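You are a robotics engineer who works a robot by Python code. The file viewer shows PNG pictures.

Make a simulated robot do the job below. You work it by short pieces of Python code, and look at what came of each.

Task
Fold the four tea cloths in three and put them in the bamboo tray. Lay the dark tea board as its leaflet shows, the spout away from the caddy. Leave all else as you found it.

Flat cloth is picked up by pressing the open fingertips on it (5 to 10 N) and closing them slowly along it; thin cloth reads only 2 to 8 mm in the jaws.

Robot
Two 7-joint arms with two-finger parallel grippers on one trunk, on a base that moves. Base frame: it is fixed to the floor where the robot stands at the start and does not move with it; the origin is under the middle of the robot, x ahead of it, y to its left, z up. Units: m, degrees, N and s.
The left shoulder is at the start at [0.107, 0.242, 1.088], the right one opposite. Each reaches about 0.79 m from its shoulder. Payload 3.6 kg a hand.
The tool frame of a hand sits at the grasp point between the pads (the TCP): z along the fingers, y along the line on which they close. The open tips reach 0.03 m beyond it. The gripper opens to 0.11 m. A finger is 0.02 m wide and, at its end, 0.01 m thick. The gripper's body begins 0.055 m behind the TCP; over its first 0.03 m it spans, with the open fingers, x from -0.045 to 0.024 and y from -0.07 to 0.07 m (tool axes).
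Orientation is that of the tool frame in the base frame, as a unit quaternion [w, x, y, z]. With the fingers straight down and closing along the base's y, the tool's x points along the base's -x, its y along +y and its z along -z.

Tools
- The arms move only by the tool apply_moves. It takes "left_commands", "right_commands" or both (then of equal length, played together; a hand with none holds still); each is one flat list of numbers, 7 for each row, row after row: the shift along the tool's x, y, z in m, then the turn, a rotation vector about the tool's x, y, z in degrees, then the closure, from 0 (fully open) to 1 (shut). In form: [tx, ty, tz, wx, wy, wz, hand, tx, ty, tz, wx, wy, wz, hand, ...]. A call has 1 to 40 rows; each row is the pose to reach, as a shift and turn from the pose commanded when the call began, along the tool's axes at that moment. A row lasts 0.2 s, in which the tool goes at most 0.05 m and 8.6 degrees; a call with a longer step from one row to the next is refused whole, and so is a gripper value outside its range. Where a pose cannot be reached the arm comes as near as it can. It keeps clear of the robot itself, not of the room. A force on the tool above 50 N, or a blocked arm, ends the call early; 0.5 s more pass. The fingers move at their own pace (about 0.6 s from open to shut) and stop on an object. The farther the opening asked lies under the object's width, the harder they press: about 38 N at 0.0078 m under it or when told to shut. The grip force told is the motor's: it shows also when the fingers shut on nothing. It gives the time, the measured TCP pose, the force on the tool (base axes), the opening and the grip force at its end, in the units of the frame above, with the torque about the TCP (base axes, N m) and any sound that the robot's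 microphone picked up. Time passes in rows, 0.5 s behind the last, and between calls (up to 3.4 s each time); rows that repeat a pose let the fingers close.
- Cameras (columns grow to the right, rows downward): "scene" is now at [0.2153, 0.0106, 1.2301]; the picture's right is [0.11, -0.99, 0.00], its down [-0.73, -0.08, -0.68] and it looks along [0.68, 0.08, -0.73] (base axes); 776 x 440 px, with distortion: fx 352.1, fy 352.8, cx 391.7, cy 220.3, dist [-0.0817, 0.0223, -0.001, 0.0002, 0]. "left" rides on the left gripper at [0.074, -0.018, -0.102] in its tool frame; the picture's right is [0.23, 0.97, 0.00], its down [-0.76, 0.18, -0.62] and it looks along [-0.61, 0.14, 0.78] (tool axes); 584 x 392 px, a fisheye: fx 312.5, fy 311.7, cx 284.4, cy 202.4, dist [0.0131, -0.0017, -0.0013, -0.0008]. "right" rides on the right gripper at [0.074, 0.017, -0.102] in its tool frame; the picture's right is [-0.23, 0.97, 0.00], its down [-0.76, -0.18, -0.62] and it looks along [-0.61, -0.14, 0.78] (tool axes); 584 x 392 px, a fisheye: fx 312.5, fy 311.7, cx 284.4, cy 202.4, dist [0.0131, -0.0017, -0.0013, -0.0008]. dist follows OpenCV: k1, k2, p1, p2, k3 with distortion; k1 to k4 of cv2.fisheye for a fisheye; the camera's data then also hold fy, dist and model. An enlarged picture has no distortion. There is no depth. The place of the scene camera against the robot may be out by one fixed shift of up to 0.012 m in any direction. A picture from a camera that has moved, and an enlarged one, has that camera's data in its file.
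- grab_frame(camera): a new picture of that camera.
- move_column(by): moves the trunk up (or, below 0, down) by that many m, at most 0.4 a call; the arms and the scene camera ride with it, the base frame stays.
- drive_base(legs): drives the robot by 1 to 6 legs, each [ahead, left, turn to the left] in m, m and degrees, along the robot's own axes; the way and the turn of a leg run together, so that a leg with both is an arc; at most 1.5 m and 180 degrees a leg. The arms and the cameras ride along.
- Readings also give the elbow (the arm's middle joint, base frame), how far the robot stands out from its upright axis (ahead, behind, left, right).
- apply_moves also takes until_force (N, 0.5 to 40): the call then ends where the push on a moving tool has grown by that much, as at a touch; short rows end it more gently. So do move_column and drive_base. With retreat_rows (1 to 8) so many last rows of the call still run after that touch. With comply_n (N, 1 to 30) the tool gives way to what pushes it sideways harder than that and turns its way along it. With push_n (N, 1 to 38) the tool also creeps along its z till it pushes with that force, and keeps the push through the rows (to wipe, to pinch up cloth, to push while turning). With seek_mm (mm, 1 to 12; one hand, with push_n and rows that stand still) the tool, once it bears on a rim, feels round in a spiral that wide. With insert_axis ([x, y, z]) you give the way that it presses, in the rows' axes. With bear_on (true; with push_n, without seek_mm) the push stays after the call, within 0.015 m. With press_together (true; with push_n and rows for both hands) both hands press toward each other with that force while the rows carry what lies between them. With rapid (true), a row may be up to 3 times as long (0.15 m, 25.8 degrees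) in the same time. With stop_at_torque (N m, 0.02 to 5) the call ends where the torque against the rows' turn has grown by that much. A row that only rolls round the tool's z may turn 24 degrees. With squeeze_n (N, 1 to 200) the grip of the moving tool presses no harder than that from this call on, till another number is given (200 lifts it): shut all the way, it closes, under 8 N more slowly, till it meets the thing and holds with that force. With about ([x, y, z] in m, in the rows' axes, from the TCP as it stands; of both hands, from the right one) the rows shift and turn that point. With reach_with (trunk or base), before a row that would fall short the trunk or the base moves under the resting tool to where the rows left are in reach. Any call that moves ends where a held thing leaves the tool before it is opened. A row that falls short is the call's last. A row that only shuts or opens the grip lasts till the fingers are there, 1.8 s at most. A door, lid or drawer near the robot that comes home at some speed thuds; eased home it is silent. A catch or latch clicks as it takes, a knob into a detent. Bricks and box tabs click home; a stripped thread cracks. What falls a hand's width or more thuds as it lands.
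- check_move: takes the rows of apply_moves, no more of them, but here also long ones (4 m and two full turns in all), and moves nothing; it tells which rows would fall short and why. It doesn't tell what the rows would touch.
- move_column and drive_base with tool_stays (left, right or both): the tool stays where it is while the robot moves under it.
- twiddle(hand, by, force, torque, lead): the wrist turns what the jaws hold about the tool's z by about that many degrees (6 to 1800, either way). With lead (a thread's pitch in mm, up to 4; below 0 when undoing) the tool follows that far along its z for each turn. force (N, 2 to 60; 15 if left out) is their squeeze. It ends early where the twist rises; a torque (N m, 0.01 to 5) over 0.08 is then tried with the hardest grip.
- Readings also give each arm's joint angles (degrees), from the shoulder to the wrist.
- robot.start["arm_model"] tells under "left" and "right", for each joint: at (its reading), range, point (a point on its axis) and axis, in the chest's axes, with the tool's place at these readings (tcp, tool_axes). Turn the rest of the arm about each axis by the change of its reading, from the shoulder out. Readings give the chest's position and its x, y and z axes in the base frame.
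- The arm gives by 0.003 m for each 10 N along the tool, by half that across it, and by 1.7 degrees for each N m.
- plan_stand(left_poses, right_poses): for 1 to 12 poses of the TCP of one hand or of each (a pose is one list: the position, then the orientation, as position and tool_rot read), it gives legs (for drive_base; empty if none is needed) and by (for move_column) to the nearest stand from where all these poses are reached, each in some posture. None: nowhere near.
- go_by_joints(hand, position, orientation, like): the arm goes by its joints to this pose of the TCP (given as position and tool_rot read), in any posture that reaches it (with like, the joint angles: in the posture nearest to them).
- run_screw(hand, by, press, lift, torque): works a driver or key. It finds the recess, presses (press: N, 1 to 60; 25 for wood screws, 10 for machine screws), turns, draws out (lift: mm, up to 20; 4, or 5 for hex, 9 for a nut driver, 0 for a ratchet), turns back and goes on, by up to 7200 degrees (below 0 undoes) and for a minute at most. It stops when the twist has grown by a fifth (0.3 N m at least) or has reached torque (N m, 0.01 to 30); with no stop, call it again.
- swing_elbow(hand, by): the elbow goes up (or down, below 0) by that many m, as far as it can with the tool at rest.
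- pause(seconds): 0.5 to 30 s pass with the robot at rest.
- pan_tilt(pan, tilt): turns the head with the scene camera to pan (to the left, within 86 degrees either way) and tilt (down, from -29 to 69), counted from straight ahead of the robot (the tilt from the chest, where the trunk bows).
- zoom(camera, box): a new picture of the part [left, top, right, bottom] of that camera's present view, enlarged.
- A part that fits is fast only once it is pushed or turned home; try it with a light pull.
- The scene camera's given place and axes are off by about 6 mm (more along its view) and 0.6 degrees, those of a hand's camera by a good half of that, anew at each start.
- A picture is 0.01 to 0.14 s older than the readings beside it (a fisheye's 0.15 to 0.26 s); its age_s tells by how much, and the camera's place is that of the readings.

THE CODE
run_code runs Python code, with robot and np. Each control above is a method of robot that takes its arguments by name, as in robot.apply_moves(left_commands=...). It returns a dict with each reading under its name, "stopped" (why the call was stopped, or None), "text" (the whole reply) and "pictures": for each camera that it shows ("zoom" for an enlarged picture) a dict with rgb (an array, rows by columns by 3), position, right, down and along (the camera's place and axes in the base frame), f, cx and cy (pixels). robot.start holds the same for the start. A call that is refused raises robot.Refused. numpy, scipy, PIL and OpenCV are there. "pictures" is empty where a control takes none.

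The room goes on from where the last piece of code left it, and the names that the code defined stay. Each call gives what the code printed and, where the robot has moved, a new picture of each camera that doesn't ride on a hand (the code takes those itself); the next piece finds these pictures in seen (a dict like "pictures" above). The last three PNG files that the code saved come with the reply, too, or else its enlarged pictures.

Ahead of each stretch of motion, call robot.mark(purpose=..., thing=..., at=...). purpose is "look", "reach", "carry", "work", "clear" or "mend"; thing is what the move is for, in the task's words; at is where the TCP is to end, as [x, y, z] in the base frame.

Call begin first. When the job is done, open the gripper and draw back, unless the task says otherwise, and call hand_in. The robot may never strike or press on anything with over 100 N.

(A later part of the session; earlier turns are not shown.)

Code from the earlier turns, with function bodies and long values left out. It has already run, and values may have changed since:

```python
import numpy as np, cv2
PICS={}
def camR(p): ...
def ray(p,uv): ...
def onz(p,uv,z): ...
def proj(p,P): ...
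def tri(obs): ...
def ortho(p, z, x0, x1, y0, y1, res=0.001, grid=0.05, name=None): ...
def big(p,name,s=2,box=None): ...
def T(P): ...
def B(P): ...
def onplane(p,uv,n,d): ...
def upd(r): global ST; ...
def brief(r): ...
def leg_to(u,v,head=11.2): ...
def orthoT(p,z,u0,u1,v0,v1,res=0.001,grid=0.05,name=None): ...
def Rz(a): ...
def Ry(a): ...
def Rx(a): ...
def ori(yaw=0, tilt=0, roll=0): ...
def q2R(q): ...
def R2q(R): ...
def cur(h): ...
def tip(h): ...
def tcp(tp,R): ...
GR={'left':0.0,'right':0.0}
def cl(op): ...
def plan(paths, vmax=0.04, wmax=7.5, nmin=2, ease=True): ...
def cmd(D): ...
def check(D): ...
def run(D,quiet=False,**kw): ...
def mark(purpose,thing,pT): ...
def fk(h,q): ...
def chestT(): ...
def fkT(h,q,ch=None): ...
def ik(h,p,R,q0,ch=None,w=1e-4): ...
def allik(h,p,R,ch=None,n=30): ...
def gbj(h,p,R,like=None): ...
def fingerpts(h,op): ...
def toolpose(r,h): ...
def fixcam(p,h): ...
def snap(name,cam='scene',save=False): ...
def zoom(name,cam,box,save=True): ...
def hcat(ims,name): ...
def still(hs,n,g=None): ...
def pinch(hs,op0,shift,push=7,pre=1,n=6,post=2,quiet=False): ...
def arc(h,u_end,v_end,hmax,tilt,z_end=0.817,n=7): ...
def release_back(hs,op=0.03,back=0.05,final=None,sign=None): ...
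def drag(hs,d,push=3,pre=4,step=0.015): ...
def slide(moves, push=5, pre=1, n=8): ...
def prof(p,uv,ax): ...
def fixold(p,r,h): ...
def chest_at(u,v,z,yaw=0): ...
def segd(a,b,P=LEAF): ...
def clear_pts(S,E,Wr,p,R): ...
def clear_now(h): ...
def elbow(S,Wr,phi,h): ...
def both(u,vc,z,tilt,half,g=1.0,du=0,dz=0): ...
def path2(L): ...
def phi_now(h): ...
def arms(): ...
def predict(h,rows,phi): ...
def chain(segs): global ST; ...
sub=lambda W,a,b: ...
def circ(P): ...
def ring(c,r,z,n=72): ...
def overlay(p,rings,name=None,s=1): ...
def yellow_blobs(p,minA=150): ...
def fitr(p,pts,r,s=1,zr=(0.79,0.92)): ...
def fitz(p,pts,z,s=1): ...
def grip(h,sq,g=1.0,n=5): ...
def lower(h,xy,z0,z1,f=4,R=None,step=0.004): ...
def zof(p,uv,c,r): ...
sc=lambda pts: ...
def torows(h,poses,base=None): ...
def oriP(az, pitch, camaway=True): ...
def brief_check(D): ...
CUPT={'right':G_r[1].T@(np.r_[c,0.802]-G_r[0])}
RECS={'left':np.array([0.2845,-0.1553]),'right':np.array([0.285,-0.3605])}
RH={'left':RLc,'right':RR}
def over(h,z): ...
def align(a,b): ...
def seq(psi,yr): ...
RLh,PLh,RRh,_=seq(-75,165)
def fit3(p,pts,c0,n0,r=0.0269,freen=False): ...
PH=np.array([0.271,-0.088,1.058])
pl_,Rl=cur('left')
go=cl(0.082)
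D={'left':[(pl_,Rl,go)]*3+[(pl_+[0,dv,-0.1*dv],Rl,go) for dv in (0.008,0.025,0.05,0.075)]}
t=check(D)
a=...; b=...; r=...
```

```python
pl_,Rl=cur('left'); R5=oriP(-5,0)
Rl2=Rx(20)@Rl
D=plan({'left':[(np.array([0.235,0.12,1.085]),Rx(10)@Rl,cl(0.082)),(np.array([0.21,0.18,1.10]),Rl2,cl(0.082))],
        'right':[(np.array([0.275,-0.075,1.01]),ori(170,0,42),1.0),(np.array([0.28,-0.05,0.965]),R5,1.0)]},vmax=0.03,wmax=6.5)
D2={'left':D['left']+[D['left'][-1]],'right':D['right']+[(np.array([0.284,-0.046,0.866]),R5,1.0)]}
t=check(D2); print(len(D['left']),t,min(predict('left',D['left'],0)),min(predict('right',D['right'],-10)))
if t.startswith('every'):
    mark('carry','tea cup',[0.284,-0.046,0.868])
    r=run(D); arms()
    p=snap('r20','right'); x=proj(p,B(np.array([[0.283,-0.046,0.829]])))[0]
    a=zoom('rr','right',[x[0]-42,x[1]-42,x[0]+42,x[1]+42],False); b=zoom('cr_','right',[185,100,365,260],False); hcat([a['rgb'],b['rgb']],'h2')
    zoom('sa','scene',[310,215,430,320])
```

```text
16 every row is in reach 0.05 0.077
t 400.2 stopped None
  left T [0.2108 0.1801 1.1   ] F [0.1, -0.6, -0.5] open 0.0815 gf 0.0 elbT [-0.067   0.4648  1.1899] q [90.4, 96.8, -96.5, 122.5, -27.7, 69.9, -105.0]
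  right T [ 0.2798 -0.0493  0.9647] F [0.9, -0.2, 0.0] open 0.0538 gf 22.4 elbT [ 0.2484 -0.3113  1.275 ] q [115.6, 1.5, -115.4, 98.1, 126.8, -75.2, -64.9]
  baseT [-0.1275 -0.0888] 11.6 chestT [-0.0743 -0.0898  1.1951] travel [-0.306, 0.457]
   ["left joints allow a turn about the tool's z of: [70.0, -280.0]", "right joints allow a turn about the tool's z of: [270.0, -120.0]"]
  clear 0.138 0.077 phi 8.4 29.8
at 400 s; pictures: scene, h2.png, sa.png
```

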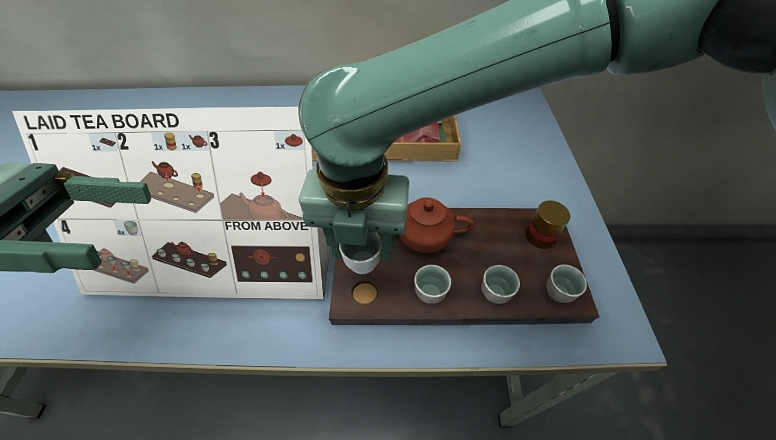

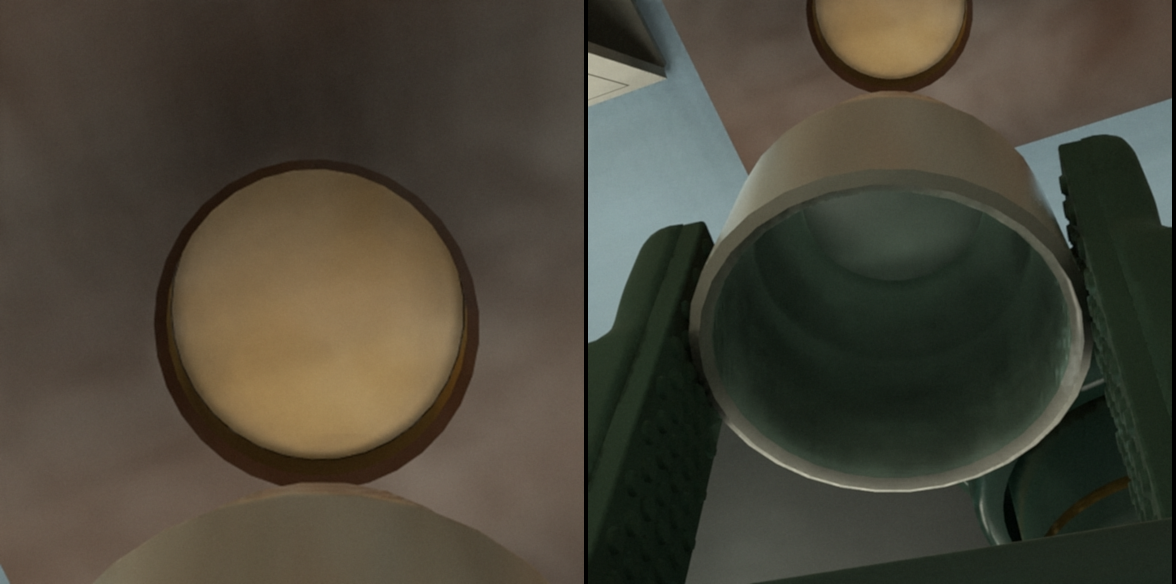

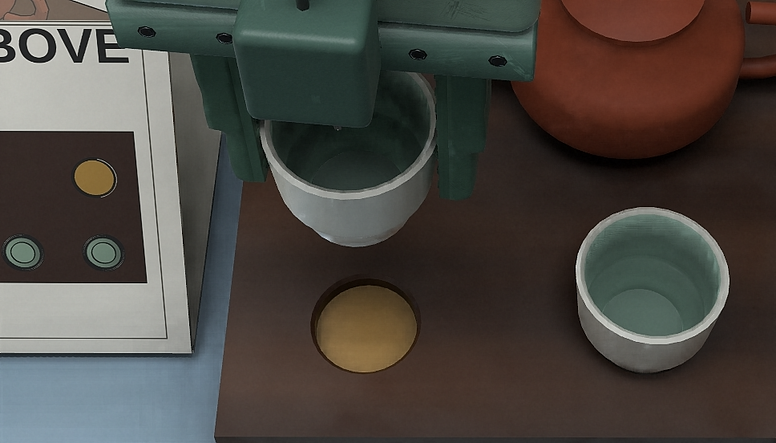

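```python
orr=[(154,320),(174,243),(232,182),(316,159),(400,183),(459,244),(479,322),(459,402),(400,463),(335,484),(233,463),(175,402)]
for z in (0.829,0.835): print(fitz(PICS['rr'],orr,z))
pr,Rr=cur('right')
rm=[(102,327),(123,250),(193,193),(304,169),(410,193),(480,252),(502,327),(478,411),(405,470),(304,492),(204,470),(128,411)]
c,rr,e=fitz(PICS['cr_'],rm,pr[2]+0.0012); print('cup rim',c,rr,e); CUPT['right']=Rr.T@(np.r_[c,pr[2]+0.0012-0.0455]-pr)+np.array([0.0007,0,0]); print(CUPT['right'])
print('scene rec',fitz(PICS['sa'],[(310,325),(322,291),(365,274),(408,290),(421,324),(406,360),(364,374),(324,359)],0.829))
print('scene foot',fitz(PICS['sa'],[(315,228),(332,241),(355,247),(380,243),(402,228)],pr[2]-0.048))
c,_,_=fitz(PICS['rr'],orr,0.832); RECS['right']=c; RH['right']=R5; print(over('right',0.845))
D=plan({'right':[(over('right',0.88),R5,1.0),(over('right',0.843),R5,1.0)]},vmax=0.022)
print(predict('right',D['right'],28))
if np.linalg.norm(c-[0.284,-0.046])<0.008:
    r=run(D); arms()
    p=snap('s21'); x=proj(p,B(np.array([[0.284,-0.04,0.845]])))[0]
    zoom('sright','scene',[x[0]-55,x[1]-32,x[0]+55,x[1]+32])
```

```text
(array([ 0.2801, -0.0471]), np.float64(0.02041514920593908), 0.00022859543391253248)
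(array([ 0.2819, -0.0479]), np.float64(0.01989808906709067), 0.00022280573403705983)
cup rim [ 0.2799 -0.05  ] 0.026666263668548455 0.000291072236151612
[0.001  0.0008 0.0443]
scene rec (array([ 0.2839, -0.0456]), np.float64(0.020705239498380067), 0.0007695970246497756)
scene foot (array([ 0.2842, -0.0493]), np.float64(0.017479264227307983), 8.703007432490223e-05)
[ 0.2801 -0.0466  0.8893]
[0.074, 0.067, 0.061, 0.055, 0.05, 0.049]
t 401.7 stopped None
  left T [0.2107 0.18   1.0999] F [-0.2, -0.6, -0.5] open 0.0815 gf 0.1 elbT [-0.067   0.4649  1.189 ] q [90.5, 96.9, -96.3, 122.6, -27.7, 69.9, -104.8]
  right T [ 0.2804 -0.0464  0.8877] F [0.9, 0.0, 0.1] open 0.0538 gf 21.9 elbT [ 0.2564 -0.2953  1.2249] q [107.1, -1.8, -121.0, 94.1, 116.6, -68.7, -64.3]
  baseT [-0.1275 -0.0888] 11.6 chestT [-0.0736 -0.0897  1.1939] travel [-0.306, 0.457]
   ["right joints allow a turn about the tool's z of: [260.0, -120.0]"]
  clear 0.138 0.05 phi 8.3 29.3
at 402 s; pictures: scene, sright.png
```

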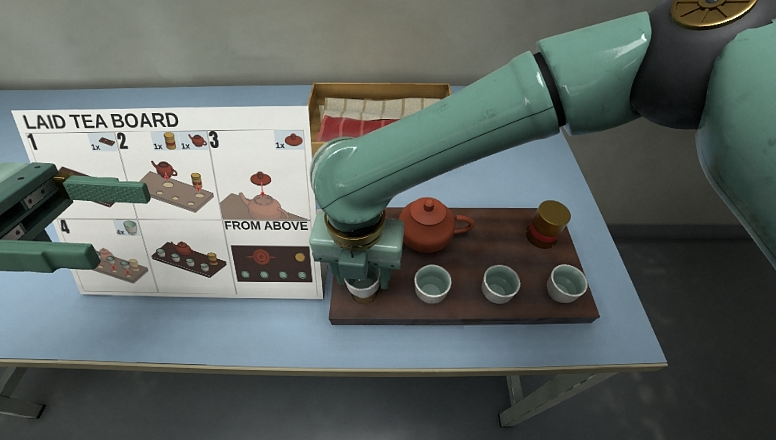

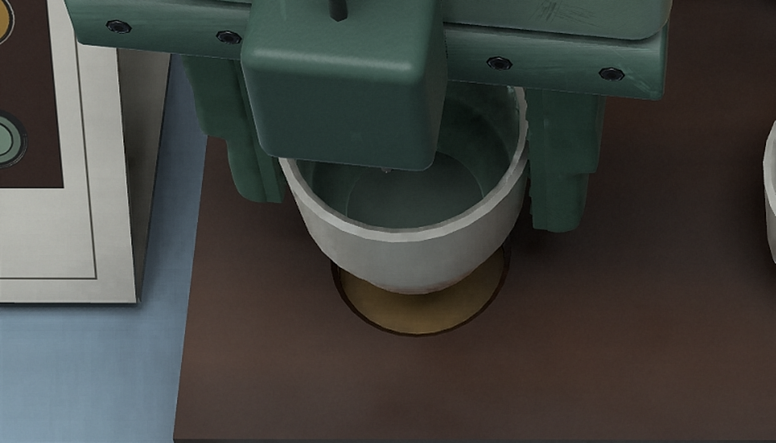

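```python
sr=PICS['sright']
rec=[(331,265),(342,300),(372,326),(415,336),(460,327),(492,302),(509,265),(510,245)]
print('rec',fitz(sr,rec,0.829))
rm=[(279,162),(296,200),(335,229),(395,242),(455,232),(500,203),(523,160),(527,120),(522,92)]
for z in (0.882,0.885,0.888): print('rim',z,fitz(sr,rm,z))
ft=[(380,287),(410,295),(440,291),(462,279)]
for z in (0.836,0.839,0.843): print('foot',z,fitz(sr,ft,z))
```

```text
rec (array([ 0.2841, -0.0456]), np.float64(0.020442317601051148), 0.00020955576473540016)
rim 0.882 (array([ 0.2861, -0.045 ]), np.float64(0.026494820125859502), 0.0005793427768964916)
rim 0.885 (array([ 0.2845, -0.0453]), np.float64(0.026316082863938096), 0.0005754344604336735)
rim 0.888 (array([ 0.2828, -0.0456]), np.float64(0.026137345602009643), 0.0005715261439732389)
foot 0.836 (array([ 0.2863, -0.0453]), np.float64(0.01595181719439904), 2.640784898406967e-05)
foot 0.839 (array([ 0.2848, -0.0456]), np.float64(0.015854292328717465), 2.6246398921059982e-05)
foot 0.843 (array([ 0.2827, -0.0459]), np.float64(0.015724259174508284), 2.6031132165413307e-05)
at 402 s; pictures: none, as the robot has not moved
```

```python
r=run({'right':[(over('right',z),R5,1.0) for z in np.arange(0.839,0.812,-0.004)]},until_force=3)
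p,R=cur('right'); print('cup bottom',p+R@CUPT['right'],T(np.array(r['right_wrist_force'])),T(np.array(r['right_ft_torque']))); arms()
p=snap('s22'); x=proj(p,B(np.array([[0.284,-0.04,0.845]])))[0]
zoom('sright','scene',[x[0]-55,x[1]-32,x[0]+55,x[1]+32])
```

```text
t 403.7 stopped stopped in row 7 (right hand): the force on the tool changed by as much as was asked; the commanded pose now lies on the row's line, as far along as the tool got
  left T [0.2106 0.1799 1.0999] F [-0.4, -0.5, -0.4] open 0.0815 gf 0.1 elbT [-0.067   0.4649  1.189 ] q [90.5, 96.9, -96.3, 122.6, -27.7, 69.9, -104.8]
  right T [ 0.2804 -0.0471  0.8657] F [0.2, -0.1, 1.0] open 0.0538 gf 22.1 elbT [ 0.2569 -0.2925  1.2069] q [103.9, -2.2, -122.0, 92.0, 114.4, -67.8, -65.5]
  baseT [-0.1275 -0.0888] 11.6 chestT [-0.0737 -0.0898  1.1939] travel [-0.307, 0.456]
   ["right joints allow a turn about the tool's z of: [260.0, -110.0]", "stopped in row 7 (right hand): the force on the tool changed by as much as was asked; the commanded pose now lies on the row's line, as far along as the tool got"]
cup bottom [ 0.281  -0.0479  0.8214] [ 0.1768 -0.1369  1.    ] [-0.0256  0.0764  0.    ]
  clear 0.138 0.039 phi 8.3 28.3
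at 404 s; pictures: scene, sright.png
```

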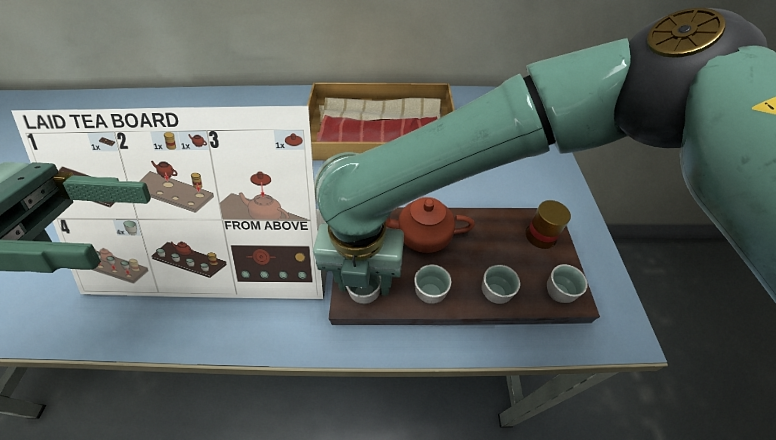

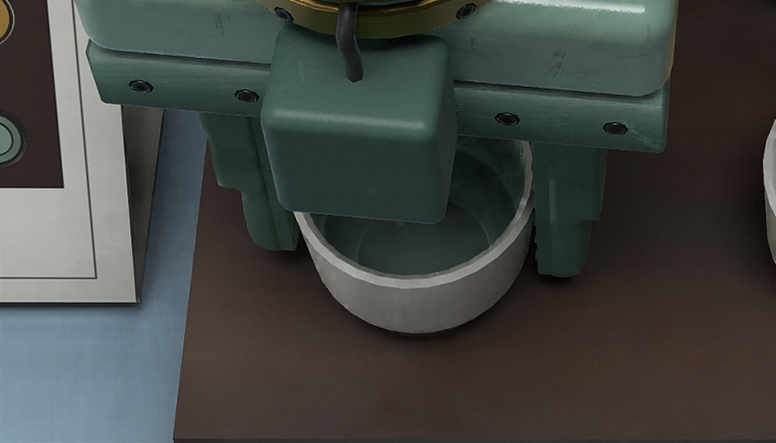

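```python
pr,Rr=cur('right'); go=cl(0.07); keep=dict(GR); GR['right']=go
end=np.array([0.26,-0.44,1.09])
D=plan({'right':[(pr+[0,0,0.06],R5,go),(np.array([0.265,-0.17,1.03]),oriP(-8,5),cl(0.09)),(end,oriP(-15,15),0.0)]},vmax=0.038)
GR.update(keep); D={'right':[(pr,R5,go)]*2+D['right']}
t=check(D); print(len(D['right']),t,min(predict('right',D['right'],25)))
if t.startswith('every'):
    mark('clear','tea cup',end)
    r=run(D); arms()
    snap('sF'); zoom('zb','scene',[315,180,615,335]); zoom('zt','scene',[295,70,475,172])
```

```text
17 every row is in reach 0.039
t 407.5 stopped None
  left T [0.2107 0.18   1.0999] F [-0.2, -0.5, -0.1] open 0.0815 gf 0.1 elbT [-0.067  0.465  1.188] q [92.0, 96.9, -97.8, 122.6, -27.9, 70.0, -104.6]
  right T [ 0.2574 -0.4401  1.0906] F [0.3, -0.2, -0.3] open 0.1095 gf 0.0 elbT [ 0.0107 -0.6352  1.236 ] q [145.4, 80.7, -121.8, 133.5, 126.8, -109.5, -78.4]
  baseT [-0.1275 -0.0888] 11.6 chestT [-0.0736 -0.0898  1.194 ] travel [-0.307, 0.456]
   ["right joints allow a turn about the tool's z of: [250.0, -90.0]"]
  clear 0.138 0.421 phi 8.1 -0.9
at 407 s; pictures: scene, zb.png, zt.png
```

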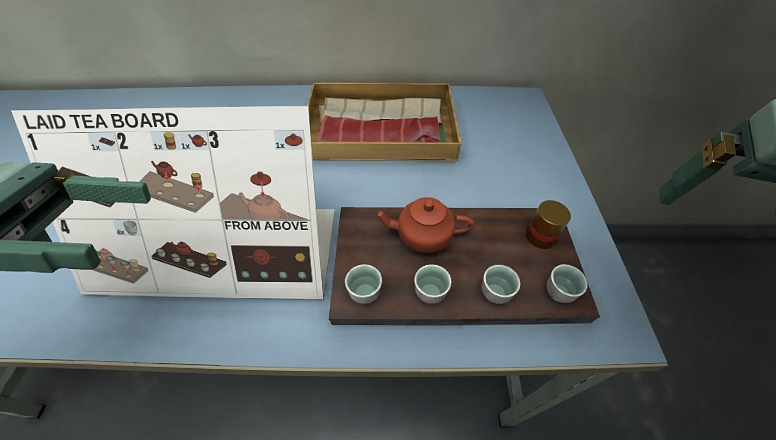

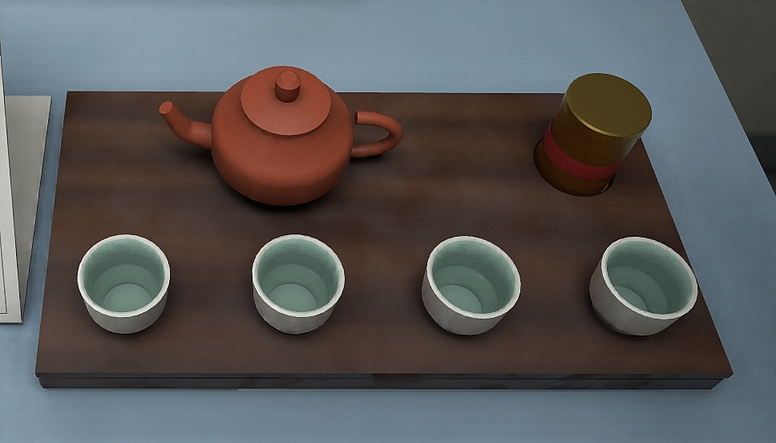

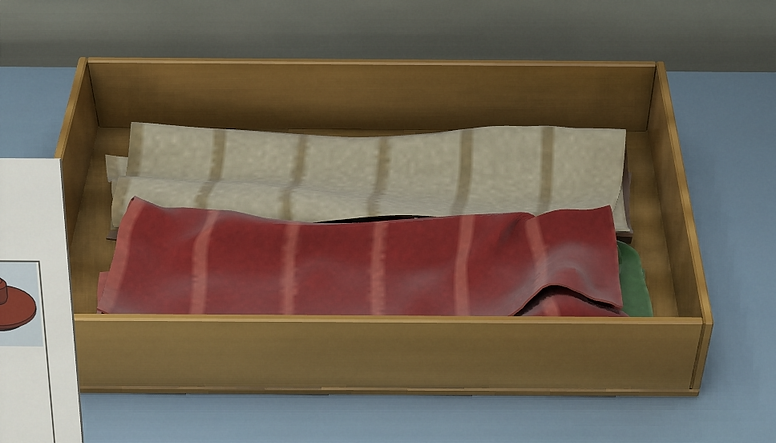

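```python
zb=PICS['zb']
rims={1:[(78,272),(92,246),(125,235),(158,246),(171,274),(157,304),(123,317),(91,304)],
      2:[(252,272),(264,246),(297,235),(331,247),(345,276),(333,304),(300,317),(266,303)],
      3:[(427,270),(438,245),(467,236),(503,248),(521,280),(511,307),(481,318),(444,304)],
      4:[(602,266),(611,245),(640,237),(678,251),(697,287),(688,310),(660,319),(621,303)]}
for k,v in rims.items(): print(k,[np.round(x,4) for x in fitz(zb,v,0.8665)])
print('recess centres seen before: (0.284,-0.0456) (0.2837,-0.1486) (0.2843,-0.2511) (0.2846,-0.3526)')
print('lid',fitz(zb,[(241,103),(253,79),(287,68),(319,79),(331,104),(318,126),(286,135),(254,126)],0.889))
print('knob',T(onz(zb,[(288,77)],0.910)))
print('spout tip, handle',T(onz(zb,[(166,107)],0.885)),T(onz(zb,[(402,128)],0.865)))
print('caddy',fitz(zb,[(568,98),(577,79),(604,73),(636,85),(652,113),(643,131),(618,137),(583,125)],0.896))
print('leaflet corners',T(onz(PICS['sF'],[(323,299),(81,294)],0.803)),T(onz(PICS['sF'],[(310,106),(12,110)],1.06)))
zoom('zl','scene',[215,205,335,300]); zoom('zc','scene',[505,190,595,260])
```

```text
1 [array([ 0.2843, -0.047 ]), np.float64(0.027), np.float64(0.0007)]
2 [array([ 0.2848, -0.1487]), np.float64(0.027), np.float64(0.0006)]
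3 [array([ 0.2845, -0.2511]), np.float64(0.027), np.float64(0.0008)]
4 [array([ 0.2845, -0.3533]), np.float64(0.0269), np.float64(0.0011)]
recess centres seen before: (0.284,-0.0456) (0.2837,-0.1486) (0.2843,-0.2511) (0.2846,-0.3526)
lid (array([ 0.3975, -0.1462]), np.float64(0.028537235302909324), 0.0011093843237424336)
knob [ 0.3994 -0.1459  0.91  ]
spout tip, handle [ 0.3952 -0.069   0.885 ] [ 0.3943 -0.2247  0.865 ]
caddy (array([ 0.39  , -0.3492]), np.float64(0.026089048099067823), 0.0009453063319418593)
leaflet corners [[0.2838 0.0232 0.803 ]
 [0.2832 0.442  0.803 ]] [[0.4336 0.0196 1.06  ]
 [0.4372 0.445  1.06  ]]
at 407 s; pictures: zl.png, zc.png
```

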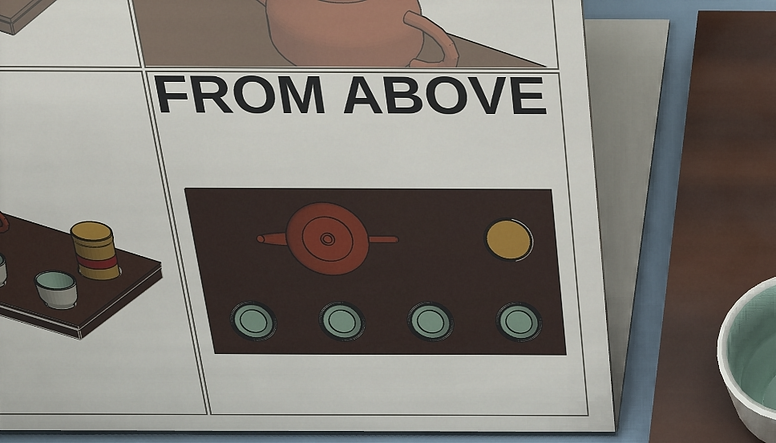

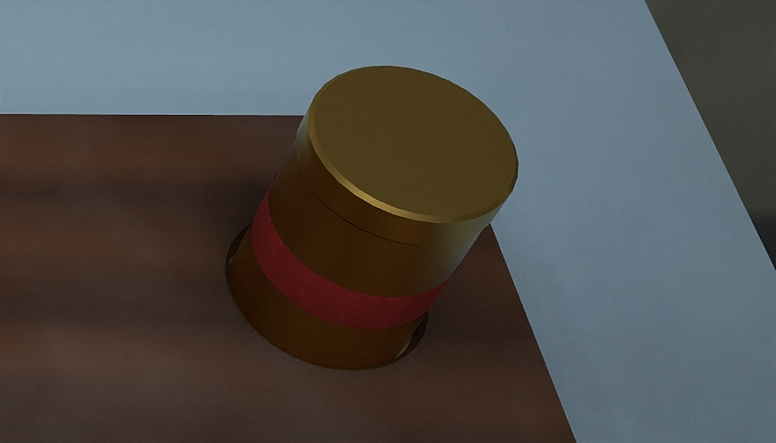

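Request:
hand_in()

```text
Handed in.
```

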